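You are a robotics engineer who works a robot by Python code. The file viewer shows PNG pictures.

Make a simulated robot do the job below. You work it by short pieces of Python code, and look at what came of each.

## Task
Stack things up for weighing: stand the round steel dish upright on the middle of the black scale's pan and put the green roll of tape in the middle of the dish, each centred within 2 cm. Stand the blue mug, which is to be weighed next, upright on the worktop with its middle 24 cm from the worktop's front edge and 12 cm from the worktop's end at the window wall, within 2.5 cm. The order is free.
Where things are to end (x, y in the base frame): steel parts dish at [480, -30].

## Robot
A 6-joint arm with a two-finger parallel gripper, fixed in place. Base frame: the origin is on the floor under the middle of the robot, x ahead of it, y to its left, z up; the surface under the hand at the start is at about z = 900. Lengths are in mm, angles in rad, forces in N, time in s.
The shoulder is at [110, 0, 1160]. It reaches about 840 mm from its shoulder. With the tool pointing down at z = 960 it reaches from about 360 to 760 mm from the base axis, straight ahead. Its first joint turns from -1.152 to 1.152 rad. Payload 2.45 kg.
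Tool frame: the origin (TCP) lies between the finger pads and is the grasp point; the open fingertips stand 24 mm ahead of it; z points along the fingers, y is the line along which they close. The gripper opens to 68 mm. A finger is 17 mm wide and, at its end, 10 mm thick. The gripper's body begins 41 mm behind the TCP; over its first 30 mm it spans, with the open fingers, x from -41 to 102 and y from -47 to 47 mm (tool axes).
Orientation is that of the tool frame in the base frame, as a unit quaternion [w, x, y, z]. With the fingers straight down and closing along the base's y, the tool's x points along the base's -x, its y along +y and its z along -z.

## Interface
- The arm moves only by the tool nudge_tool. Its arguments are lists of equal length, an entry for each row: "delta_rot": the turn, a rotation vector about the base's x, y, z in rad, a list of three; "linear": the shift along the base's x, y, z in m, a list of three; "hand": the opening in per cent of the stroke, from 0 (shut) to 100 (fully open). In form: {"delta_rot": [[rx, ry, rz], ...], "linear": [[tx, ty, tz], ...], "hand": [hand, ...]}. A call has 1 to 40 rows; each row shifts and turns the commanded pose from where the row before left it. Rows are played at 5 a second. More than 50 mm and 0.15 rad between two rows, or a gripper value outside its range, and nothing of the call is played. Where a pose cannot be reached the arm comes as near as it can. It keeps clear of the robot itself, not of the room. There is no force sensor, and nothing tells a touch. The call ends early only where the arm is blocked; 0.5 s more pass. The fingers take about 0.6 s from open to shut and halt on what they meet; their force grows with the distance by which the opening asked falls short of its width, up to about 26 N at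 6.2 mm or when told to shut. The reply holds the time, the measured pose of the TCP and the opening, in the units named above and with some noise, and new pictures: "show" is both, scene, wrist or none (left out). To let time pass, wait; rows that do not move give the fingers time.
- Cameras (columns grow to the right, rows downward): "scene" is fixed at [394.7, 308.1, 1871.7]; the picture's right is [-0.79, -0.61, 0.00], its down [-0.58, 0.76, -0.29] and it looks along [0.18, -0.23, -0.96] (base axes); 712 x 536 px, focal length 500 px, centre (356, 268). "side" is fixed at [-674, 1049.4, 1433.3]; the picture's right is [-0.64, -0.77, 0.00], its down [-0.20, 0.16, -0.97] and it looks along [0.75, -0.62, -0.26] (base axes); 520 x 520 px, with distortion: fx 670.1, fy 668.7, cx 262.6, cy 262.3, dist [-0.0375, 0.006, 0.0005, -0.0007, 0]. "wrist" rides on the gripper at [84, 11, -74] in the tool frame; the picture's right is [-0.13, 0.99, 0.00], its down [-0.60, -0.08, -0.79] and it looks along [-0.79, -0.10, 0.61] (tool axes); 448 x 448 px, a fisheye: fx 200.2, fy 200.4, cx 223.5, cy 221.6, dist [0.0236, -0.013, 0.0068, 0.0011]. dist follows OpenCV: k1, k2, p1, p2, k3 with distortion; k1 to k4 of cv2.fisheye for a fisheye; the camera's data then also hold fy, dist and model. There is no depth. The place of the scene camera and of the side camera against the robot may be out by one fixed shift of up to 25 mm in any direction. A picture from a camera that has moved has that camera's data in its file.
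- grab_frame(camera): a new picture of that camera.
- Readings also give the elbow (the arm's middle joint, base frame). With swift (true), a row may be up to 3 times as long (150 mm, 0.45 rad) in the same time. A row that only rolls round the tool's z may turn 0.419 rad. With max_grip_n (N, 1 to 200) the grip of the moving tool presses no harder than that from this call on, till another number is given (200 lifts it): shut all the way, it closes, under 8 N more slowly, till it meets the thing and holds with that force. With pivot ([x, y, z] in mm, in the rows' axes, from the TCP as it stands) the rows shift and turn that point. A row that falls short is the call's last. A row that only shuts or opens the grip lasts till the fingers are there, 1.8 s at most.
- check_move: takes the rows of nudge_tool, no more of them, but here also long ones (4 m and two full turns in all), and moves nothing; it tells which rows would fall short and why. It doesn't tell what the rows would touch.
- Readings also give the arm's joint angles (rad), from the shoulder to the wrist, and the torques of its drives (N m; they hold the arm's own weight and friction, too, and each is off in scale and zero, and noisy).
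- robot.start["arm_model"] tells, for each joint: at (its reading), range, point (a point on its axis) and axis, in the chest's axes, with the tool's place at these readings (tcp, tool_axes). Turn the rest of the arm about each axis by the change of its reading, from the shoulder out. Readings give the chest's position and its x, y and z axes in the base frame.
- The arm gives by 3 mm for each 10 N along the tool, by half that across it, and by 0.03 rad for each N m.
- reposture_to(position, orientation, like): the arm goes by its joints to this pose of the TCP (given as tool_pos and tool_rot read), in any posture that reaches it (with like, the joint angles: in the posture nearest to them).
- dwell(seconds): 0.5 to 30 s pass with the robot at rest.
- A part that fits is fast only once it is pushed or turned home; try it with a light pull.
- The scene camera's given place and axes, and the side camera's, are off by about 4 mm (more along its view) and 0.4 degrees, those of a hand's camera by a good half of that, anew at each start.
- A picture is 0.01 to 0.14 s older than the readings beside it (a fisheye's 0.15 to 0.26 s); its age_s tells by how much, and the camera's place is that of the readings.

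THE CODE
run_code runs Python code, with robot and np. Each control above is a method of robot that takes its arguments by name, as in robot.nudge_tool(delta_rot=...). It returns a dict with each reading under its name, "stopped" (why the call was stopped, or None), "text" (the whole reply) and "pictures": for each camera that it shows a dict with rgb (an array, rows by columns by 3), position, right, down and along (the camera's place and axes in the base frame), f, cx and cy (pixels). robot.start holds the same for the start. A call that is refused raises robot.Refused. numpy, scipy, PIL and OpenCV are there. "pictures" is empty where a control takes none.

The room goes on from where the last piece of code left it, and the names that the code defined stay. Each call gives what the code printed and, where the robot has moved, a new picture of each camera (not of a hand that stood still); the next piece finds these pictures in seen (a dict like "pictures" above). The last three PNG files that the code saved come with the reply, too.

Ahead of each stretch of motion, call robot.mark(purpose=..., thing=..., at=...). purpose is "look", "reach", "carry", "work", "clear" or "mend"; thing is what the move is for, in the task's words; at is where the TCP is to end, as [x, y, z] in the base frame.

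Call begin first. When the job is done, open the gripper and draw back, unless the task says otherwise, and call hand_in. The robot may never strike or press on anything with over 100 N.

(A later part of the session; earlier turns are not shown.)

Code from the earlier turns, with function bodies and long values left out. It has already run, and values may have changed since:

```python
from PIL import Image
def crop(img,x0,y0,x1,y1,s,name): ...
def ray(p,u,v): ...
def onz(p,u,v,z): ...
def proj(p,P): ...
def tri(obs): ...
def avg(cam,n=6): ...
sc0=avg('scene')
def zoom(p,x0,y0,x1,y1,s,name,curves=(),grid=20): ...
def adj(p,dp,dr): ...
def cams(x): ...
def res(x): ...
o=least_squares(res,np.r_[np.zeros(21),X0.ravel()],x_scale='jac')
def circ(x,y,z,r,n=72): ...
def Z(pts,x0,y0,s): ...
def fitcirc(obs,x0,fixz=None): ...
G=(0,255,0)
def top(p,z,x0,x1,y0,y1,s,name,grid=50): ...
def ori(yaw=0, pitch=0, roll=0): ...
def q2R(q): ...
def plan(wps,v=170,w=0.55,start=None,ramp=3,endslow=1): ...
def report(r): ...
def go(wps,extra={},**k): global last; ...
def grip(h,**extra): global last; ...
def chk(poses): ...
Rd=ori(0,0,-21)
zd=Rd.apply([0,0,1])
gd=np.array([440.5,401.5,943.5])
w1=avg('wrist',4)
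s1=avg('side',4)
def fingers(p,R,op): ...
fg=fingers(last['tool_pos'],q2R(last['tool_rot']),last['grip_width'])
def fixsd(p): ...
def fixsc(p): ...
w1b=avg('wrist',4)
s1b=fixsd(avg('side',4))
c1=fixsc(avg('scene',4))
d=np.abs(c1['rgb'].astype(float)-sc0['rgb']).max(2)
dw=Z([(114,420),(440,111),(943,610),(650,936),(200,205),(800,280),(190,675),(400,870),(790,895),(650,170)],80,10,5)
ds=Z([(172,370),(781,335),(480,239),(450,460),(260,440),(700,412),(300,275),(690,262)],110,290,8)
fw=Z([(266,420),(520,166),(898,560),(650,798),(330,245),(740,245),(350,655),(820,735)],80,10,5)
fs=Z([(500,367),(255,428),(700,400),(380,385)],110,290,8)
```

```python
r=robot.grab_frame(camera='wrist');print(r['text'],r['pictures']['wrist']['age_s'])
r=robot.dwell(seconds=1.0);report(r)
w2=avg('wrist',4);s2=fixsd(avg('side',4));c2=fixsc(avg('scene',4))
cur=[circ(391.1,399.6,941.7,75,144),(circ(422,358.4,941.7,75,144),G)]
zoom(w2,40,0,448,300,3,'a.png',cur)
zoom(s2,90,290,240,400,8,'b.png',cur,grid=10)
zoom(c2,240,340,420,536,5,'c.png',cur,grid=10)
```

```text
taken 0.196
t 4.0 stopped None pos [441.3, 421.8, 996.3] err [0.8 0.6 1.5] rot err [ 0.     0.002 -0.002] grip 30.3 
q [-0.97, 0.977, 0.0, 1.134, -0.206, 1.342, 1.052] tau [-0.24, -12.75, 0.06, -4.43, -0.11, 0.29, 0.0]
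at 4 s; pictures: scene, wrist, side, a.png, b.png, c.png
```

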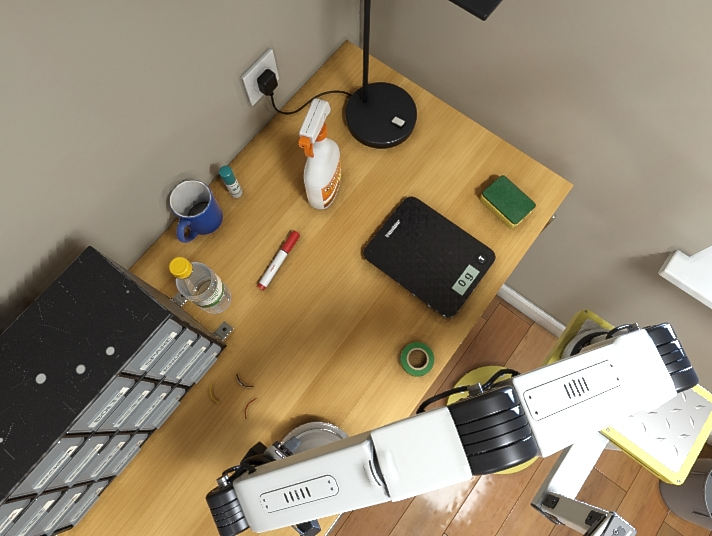

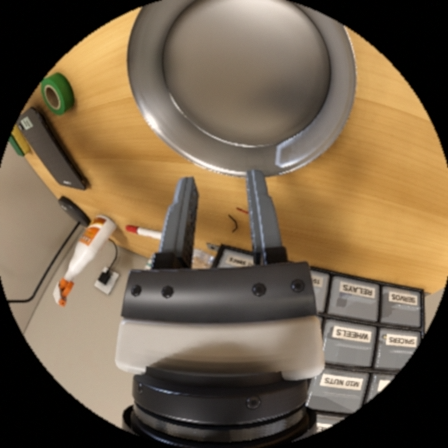

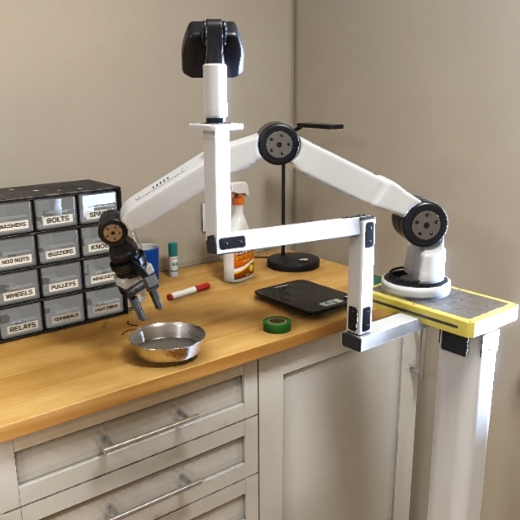

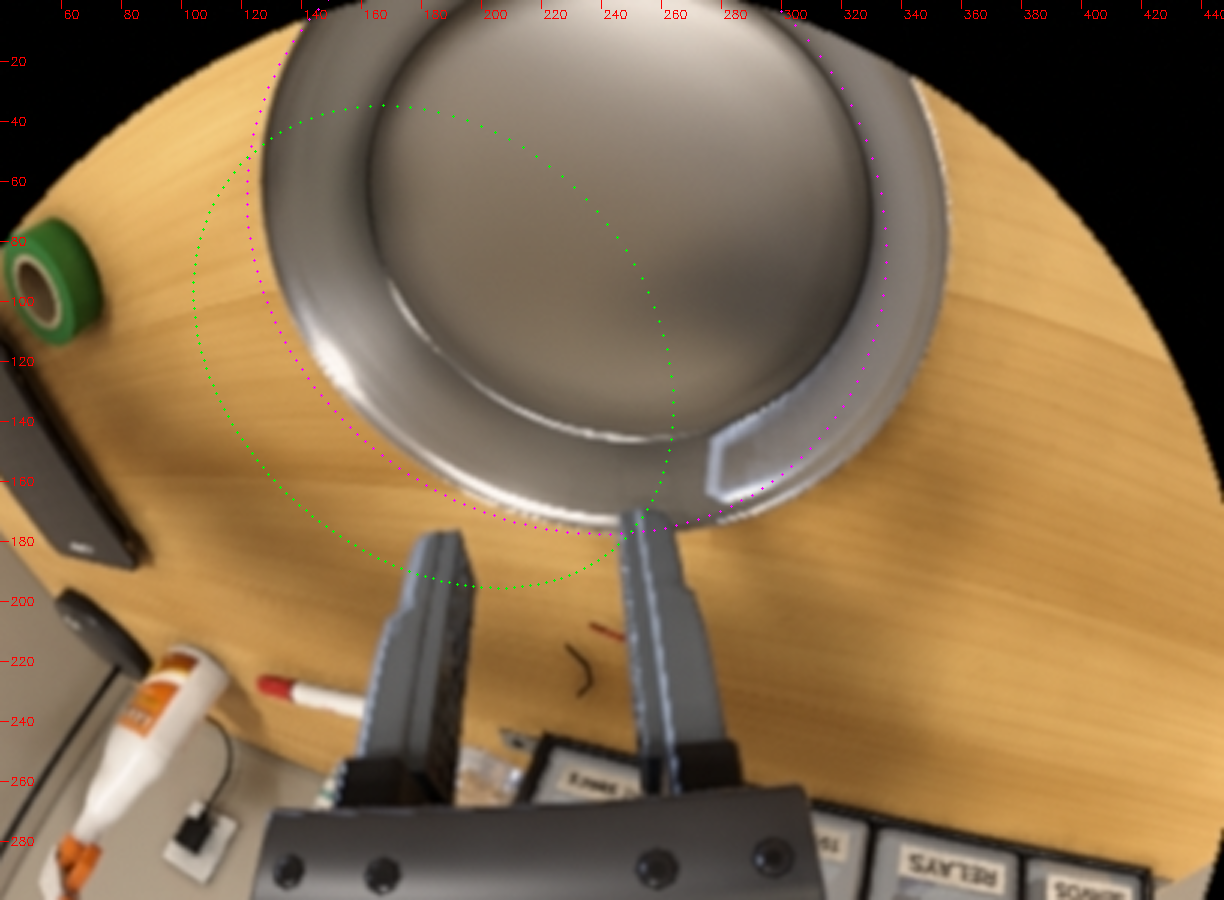

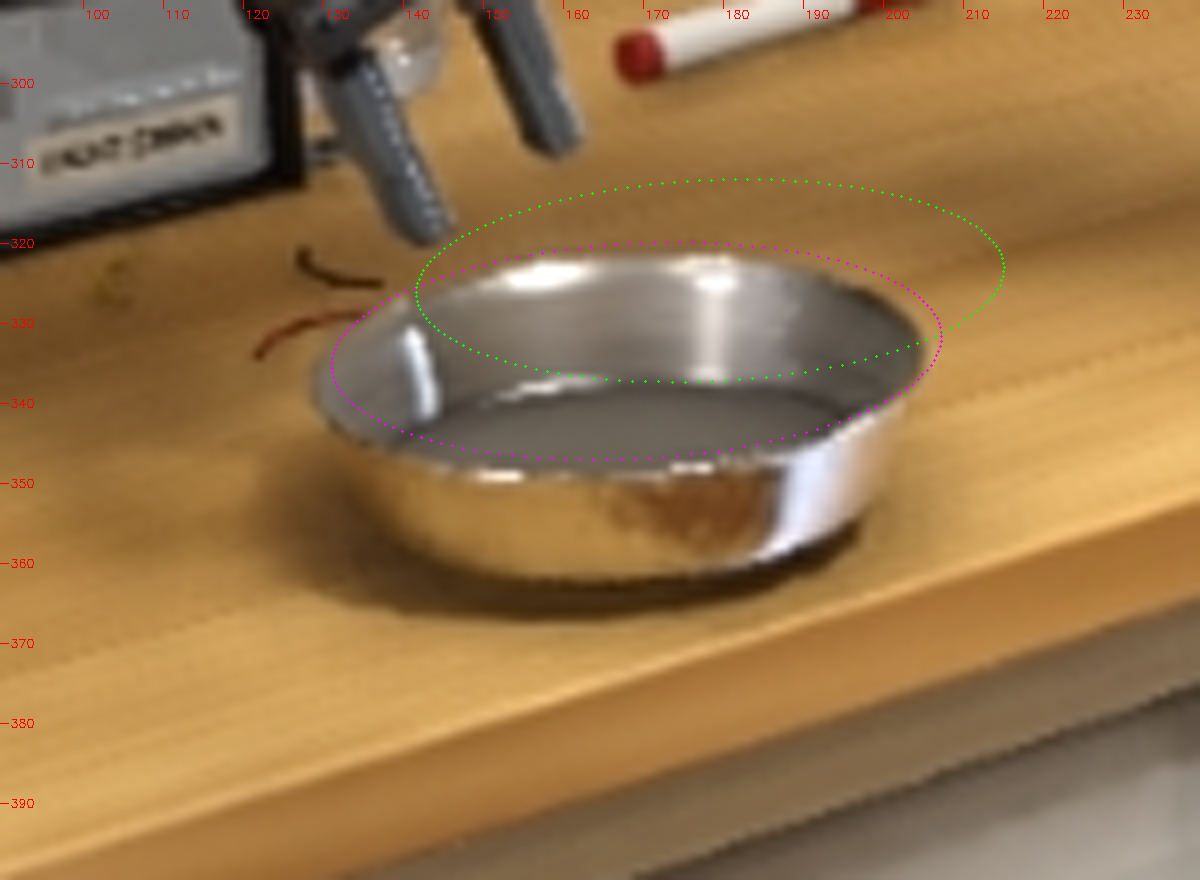

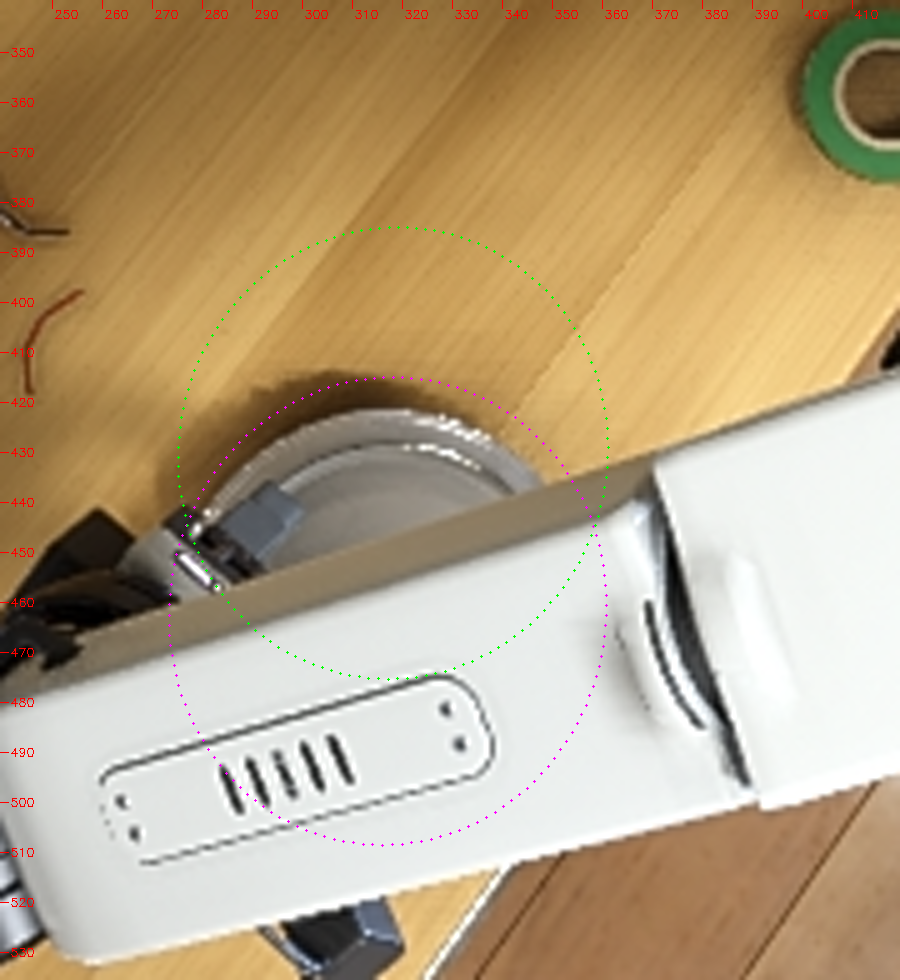

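```python
dw=Z([(261,170),(303,25),(916,80),(951,230),(890,400),(770,507),(560,524),(450,488),(320,365),(275,265)],40,0,3)
ds=Z([(312,390),(927,350),(630,254),(600,478),(400,451),(850,425),(440,290),(830,277)],90,290,8)
dc=Z([(390,408),(250,467),(490,440),(540,485),(310,424)],240,340,5)
print('rim all',fitcirc([(w2,dw),(s2,ds),(c2,dc)],[390,405,941,75]))
print('rim wrist z fixed',fitcirc([(w2,dw)],[390,405,941,75],fixz=941.7))
print('rim side z fixed',fitcirc([(s2,ds)],[390,405,941,75],fixz=941.7))
fw=Z([(368,180),(400,65),(872,210),(830,70),(650,441),(440,355),(820,365),(530,413)],40,0,3)
fs=Z([(650,385),(400,440),(840,410)],90,290,8)
fc=Z([(390,443),(320,456),(480,468)],240,340,5)
print('floor',fitcirc([(w2,fw),(s2,fs),(c2,fc)],[390,405,912,63]))
```

```text
rim all (array([386. , 409.7, 943.6,  75.6]), np.float64(0.98))
rim wrist z fixed (array([ 386.9,  408.7, 2039.6,   77. ]), np.float64(0.97))
rim side z fixed (array([384.8, 408.4, 940.9,  74.9]), np.float64(0.26))
floor (array([386.2, 409.8, 913. ,  64.9]), np.float64(0.83))
at 4 s; pictures: none, as the robot has not moved
```

```python
dish=np.array([386.,409.3]);Rd=ori(0,0,21);zd=Rd.apply([0,0,1])
gd=np.array([dish[0],dish[1]-75.2,944.0])
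wps=[([410,360,1008],ori(0,0,3),45),(gd-zd*48,Rd,45)]
rows,_,_=plan(wps,w=0.6);print(robot.check_move(**rows)['text'])
chk([(gd-zd*48,Rd),(gd,Rd),(gd+[0,0,70],Rd),([480,-105,1014],Rd),([480,-105,964],Rd)])
robot.mark(purpose='reach',thing='round steel dish',at=gd.tolist())
go(wps,w=0.6)
w3=avg('wrist',4);s3=fixsd(avg('side',4))
fg=fingers(last['tool_pos'],q2R(last['tool_rot']),last['grip_width'])
cur=[circ(*dish,942.5,75.3,144),(circ(*dish,912.5,64),G),(fg,(255,0,0))]
zoom(w3,140,20,420,280,4,'a.png',cur)
zoom(s3,110,250,260,380,7,'b.png',cur)
```

```text
every row is in reach
every row is in reach
10 rows
t 6.4 stopped None pos [386.1, 316.2, 987.6] err [ 0.1 -0.7 -1.2] rot err [-0.    -0.004  0.001] grip 30.3 
q [-0.744, 0.468, 0.0, 2.115, 0.735, 0.4, 0.082] tau [-0.29, -7.82, 0.17, -3.68, 0.05, -0.06, 0.01]
at 6 s; pictures: scene, wrist, side, a.png, b.png
```

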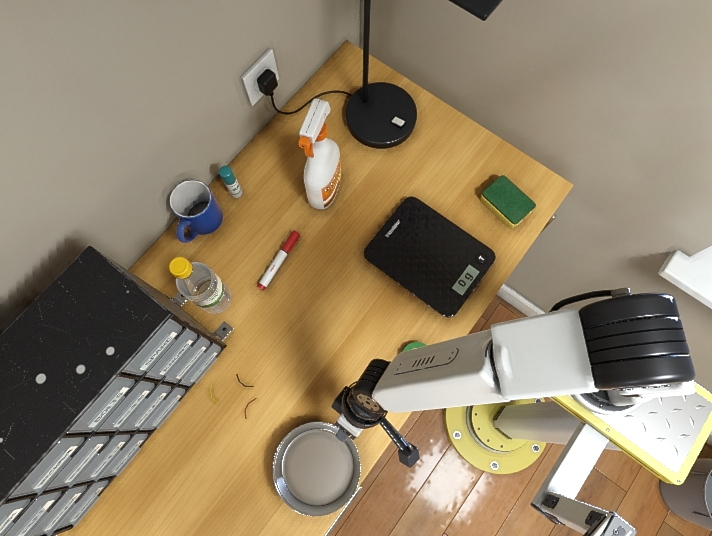

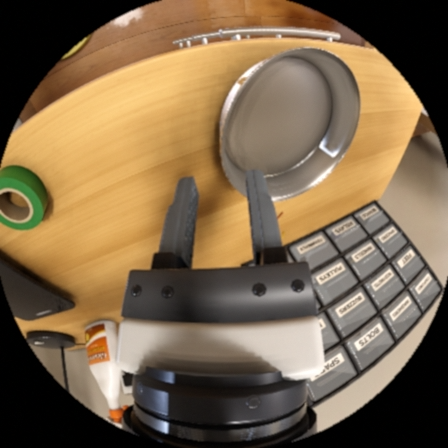

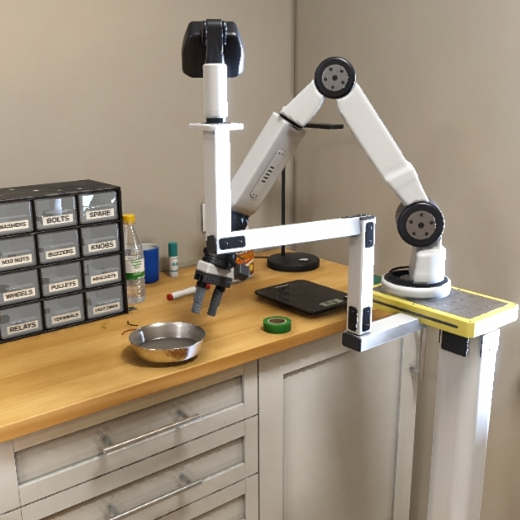

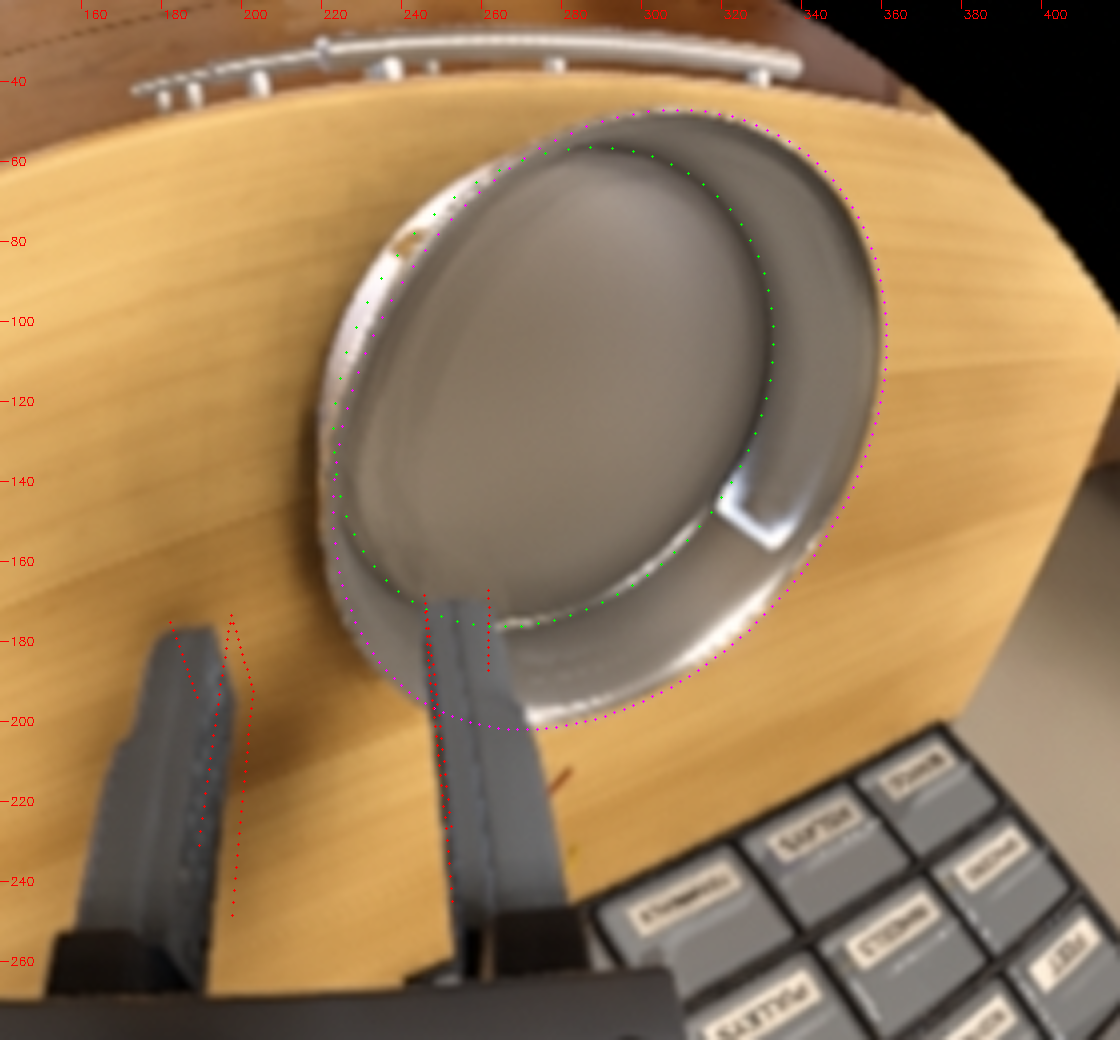

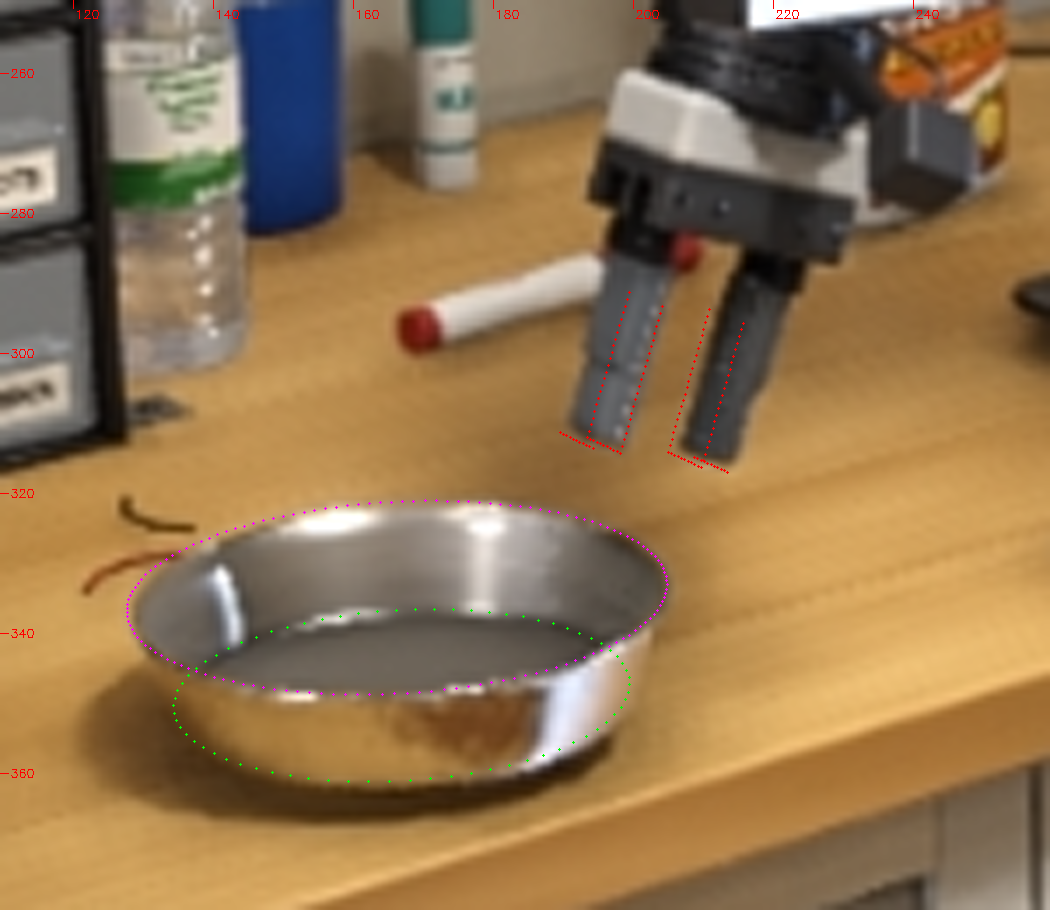

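```python
gd=np.array([385.7,334.3,944.0])
robot.mark(purpose='reach',thing='round steel dish',at=gd.tolist())
go([(gd,Rd,40)],v=90,ramp=2)
grip(0)
w4=avg('wrist',3);s4=fixsd(avg('side',3))
cur=[circ(*dish,942.5,75.3,144),(circ(*dish,912.5,64),G)]
zoom(w4,140,20,440,300,4,'a.png',cur)
zoom(s4,110,250,260,380,7,'b.png',cur)
```

```text
5 rows
t 8.0 stopped None pos [386.1, 335.8, 943.4] err [ 0.4  1.5 -0.6] rot err [-0.003 -0.002 -0.   ] grip 27.7 
q [-0.78, 0.616, 0.0, 2.053, 0.894, 0.328, -0.052] tau [0.32, -9.42, 0.05, -2.79, 0.04, 0.12, -0.07]
t 8.6 stopped None pos [386.1, 335.4, 943.2] err [ 0.4  1.1 -0.8] rot err [-0.007  0.     0.   ] grip 2.4 
q [-0.78, 0.616, 0.0, 2.053, 0.887, 0.328, -0.045] tau [-0.19, -8.92, 0.06, -2.64, 0.17, 0.03, -0.06]
at 9 s; pictures: scene, wrist, side, a.png, b.png
```

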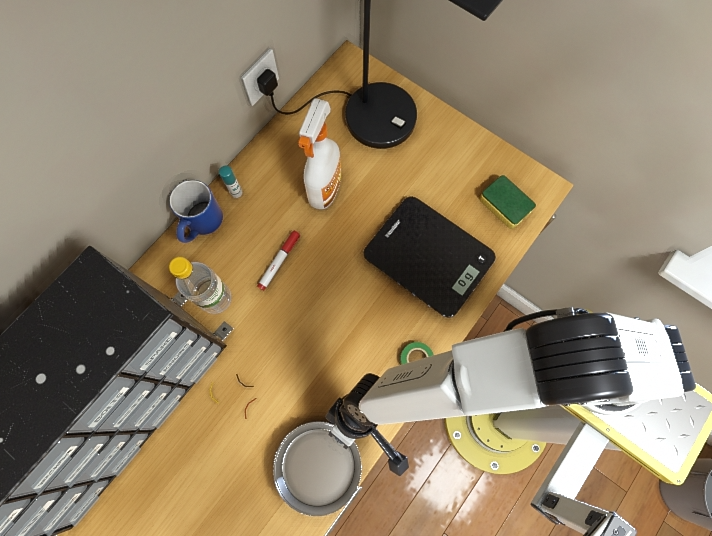

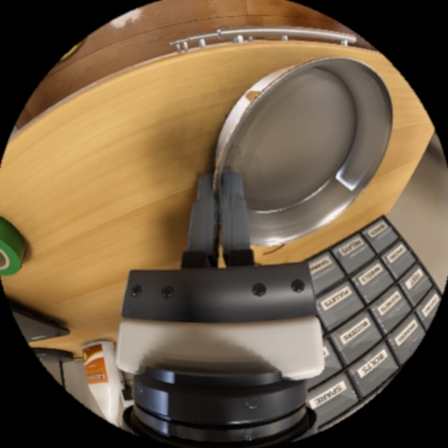

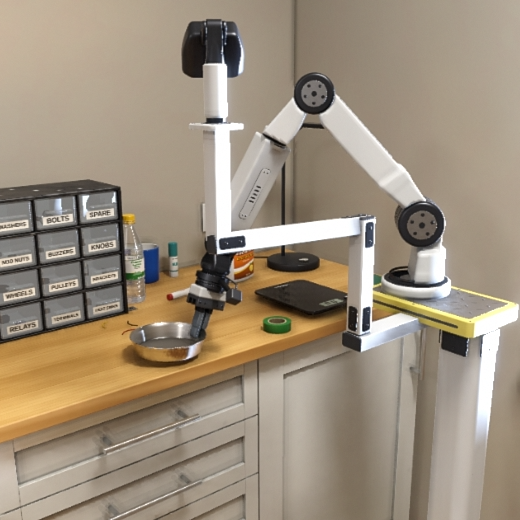

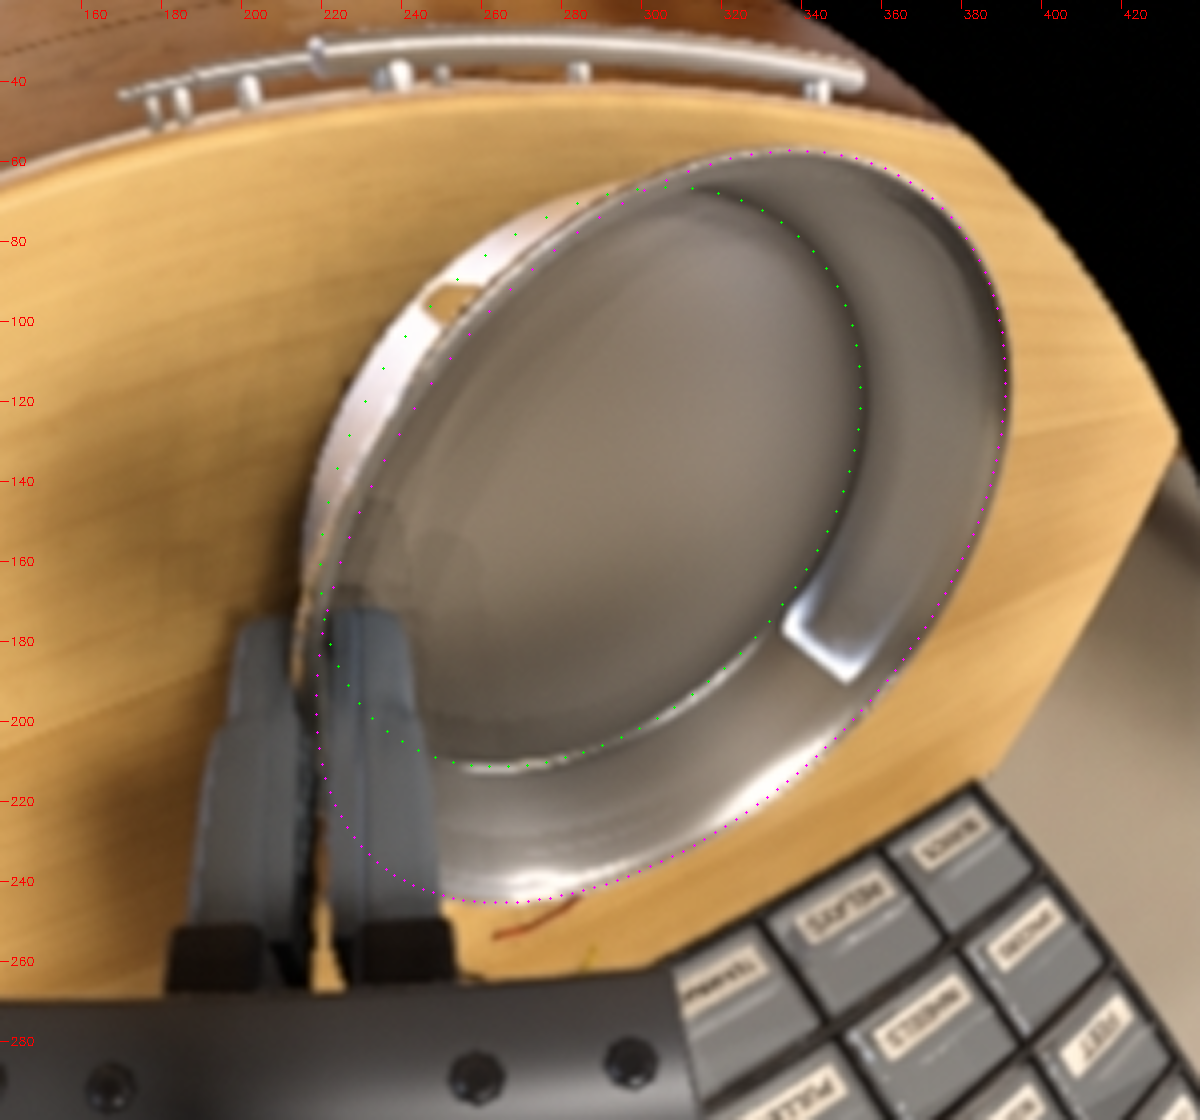

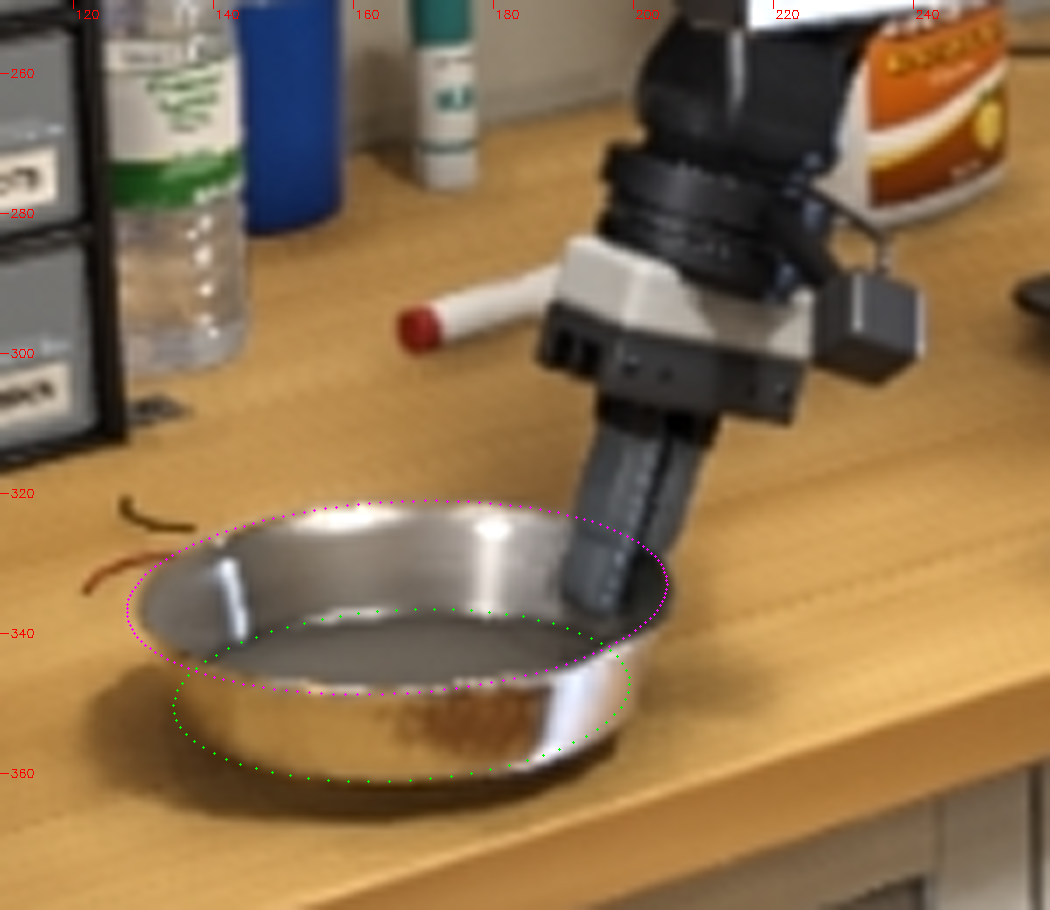

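```python
pd=np.array([480,-103.8,964.5])
wps=[([388,328,985],Rd,0),([410,240,1015],Rd,0),([465,-20,1015],Rd,0),(pd+[0,0,24],Rd,0)]
rows,_,_=plan(wps,v=190);print(robot.check_move(**rows)['text'])
robot.mark(purpose='carry',thing='round steel dish',at=pd.tolist())
go(wps,v=190)
w5=avg('wrist',3);s5=fixsd(avg('side',3));c5=fixsc(avg('scene',3))
tp=np.array(last['tool_pos']);dc_=tp+[0,73.6,0]
cur=[circ(dc_[0],dc_[1],tp[2]-0.7,75.3,144),(circ(dc_[0],dc_[1],tp[2]-30.7,64),G)]
zoom(w5,120,20,440,300,4,'a.png',cur)
zoom(s5,230,220,380,330,8,'b.png',cur)
zoom(c5,340,170,520,330,6,'c.png',cur)
```

```text
every row is in reach
17 rows
t 12.5 stopped None pos [479.9, -103.4, 988.1] err [-0.1  0.4 -0.4] rot err [-0.007  0.     0.   ] grip 2.4 
q [0.422, 0.529, 0.0, 2.004, 0.461, 0.817, -0.773] tau [-0.66, -9.3, 0.34, -3.94, 0.35, 0.52, 0.05]
at 12 s; pictures: scene, wrist, side, a.png, b.png, c.png
```

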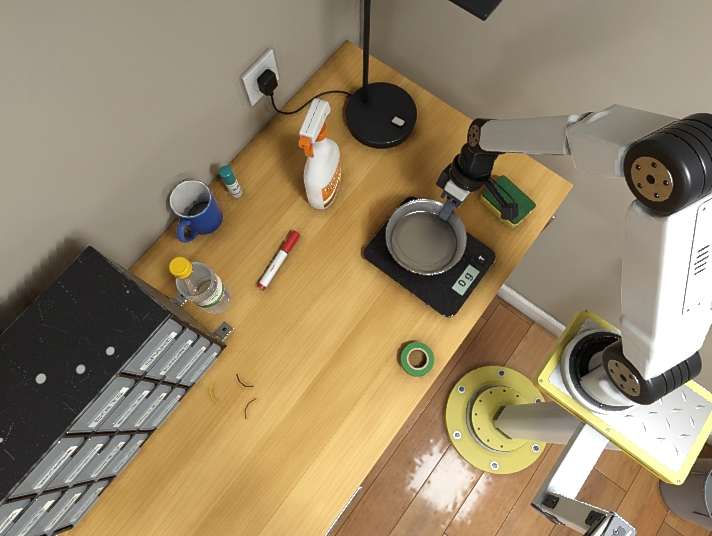

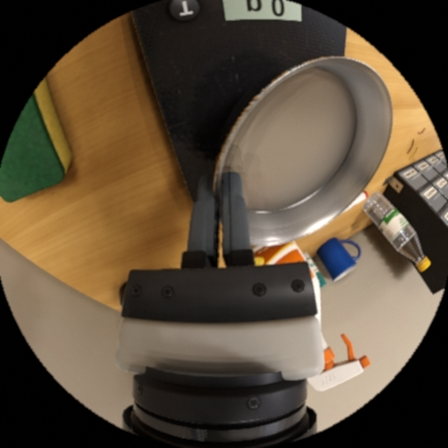

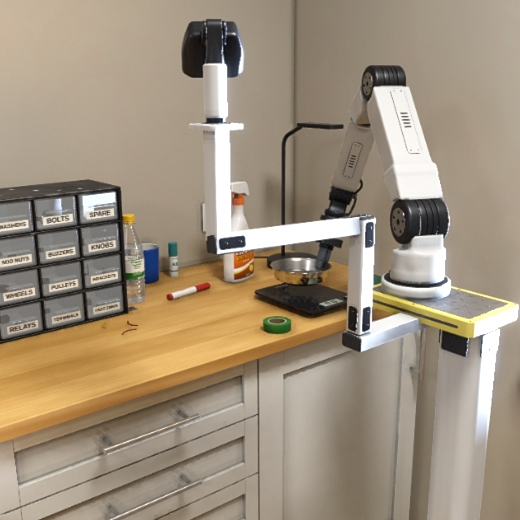

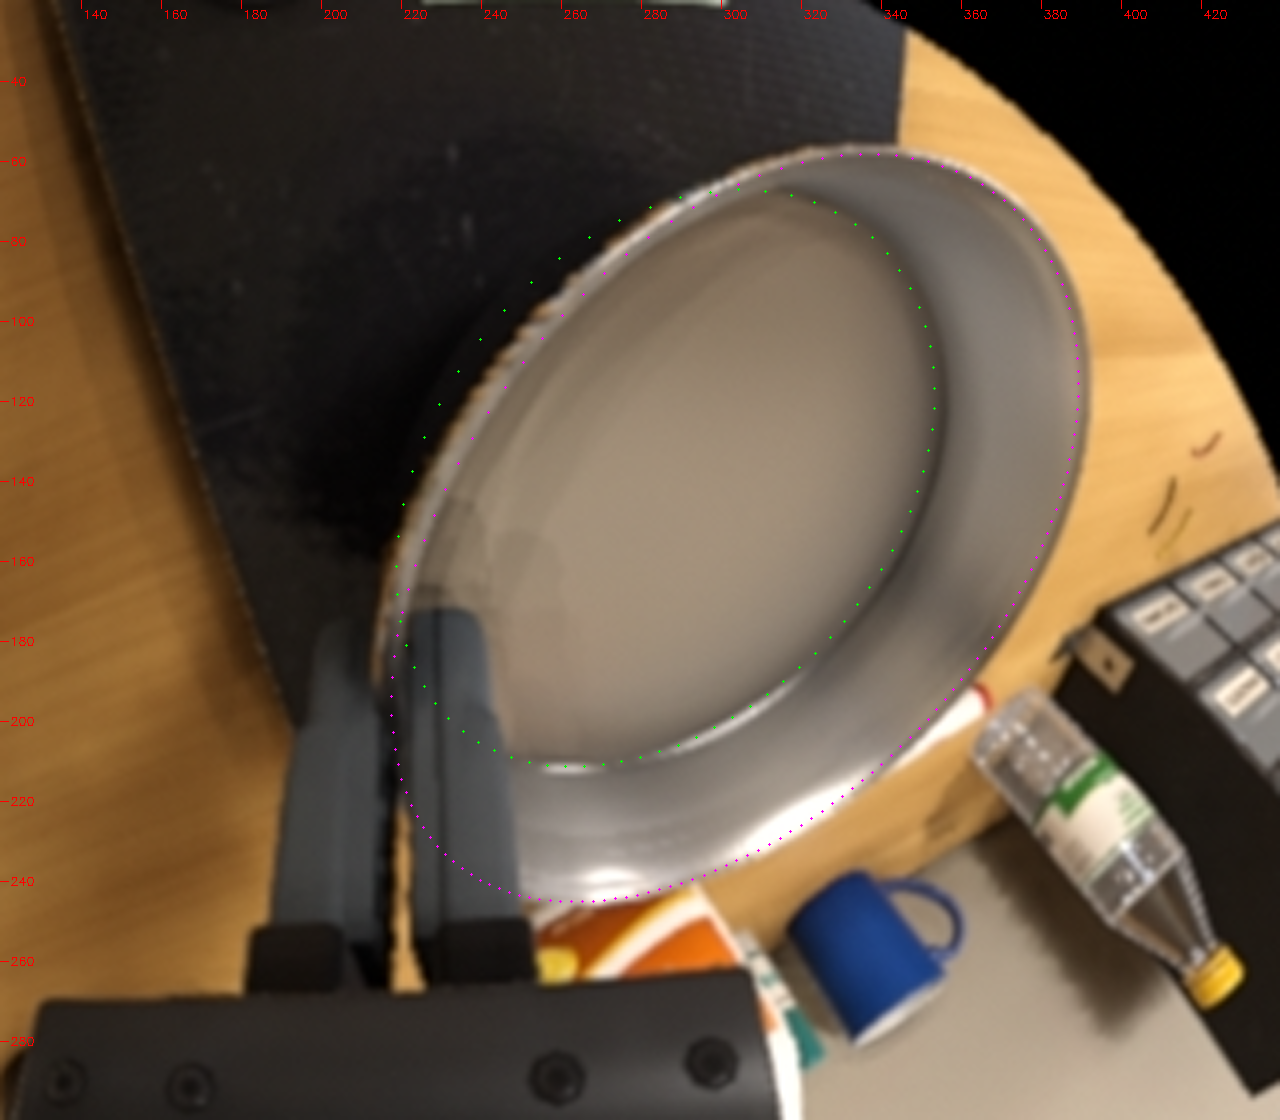

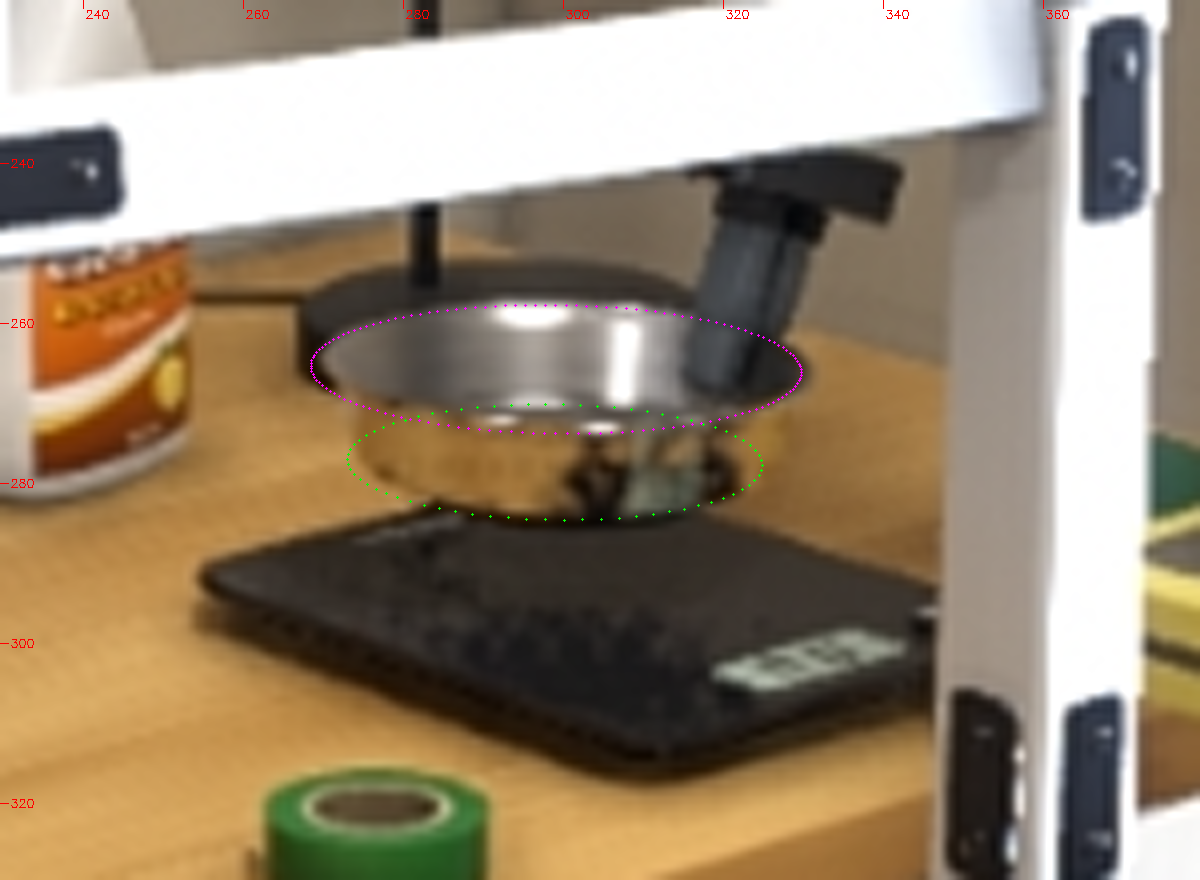

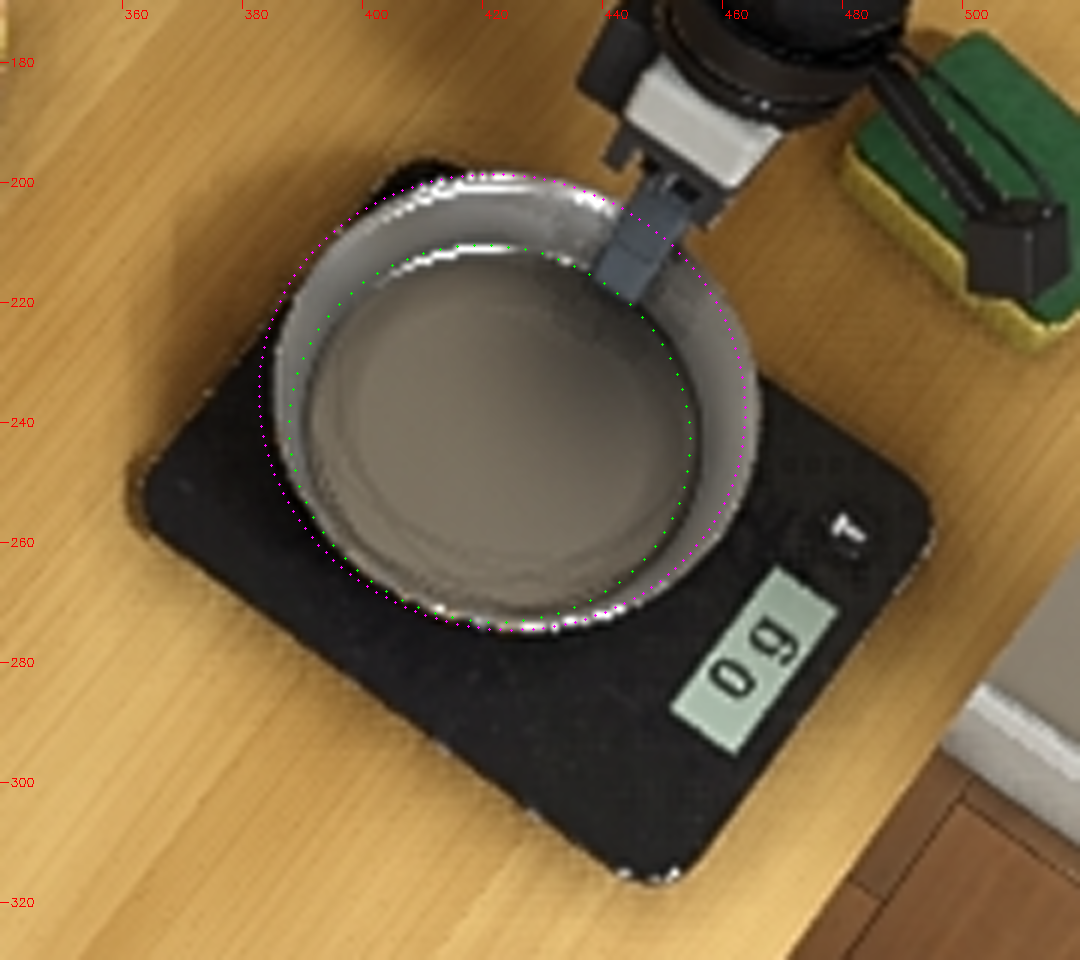

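```python
zoom(w5,120,0,360,60,6,'a.png',grid=10)
zoom(w2,0,60,260,310,5,'b.png',grid=10)
zoom(w3,0,150,140,420,5,'c.png',grid=10)
```

```text
at 12 s; pictures: a.png, b.png, c.png
```

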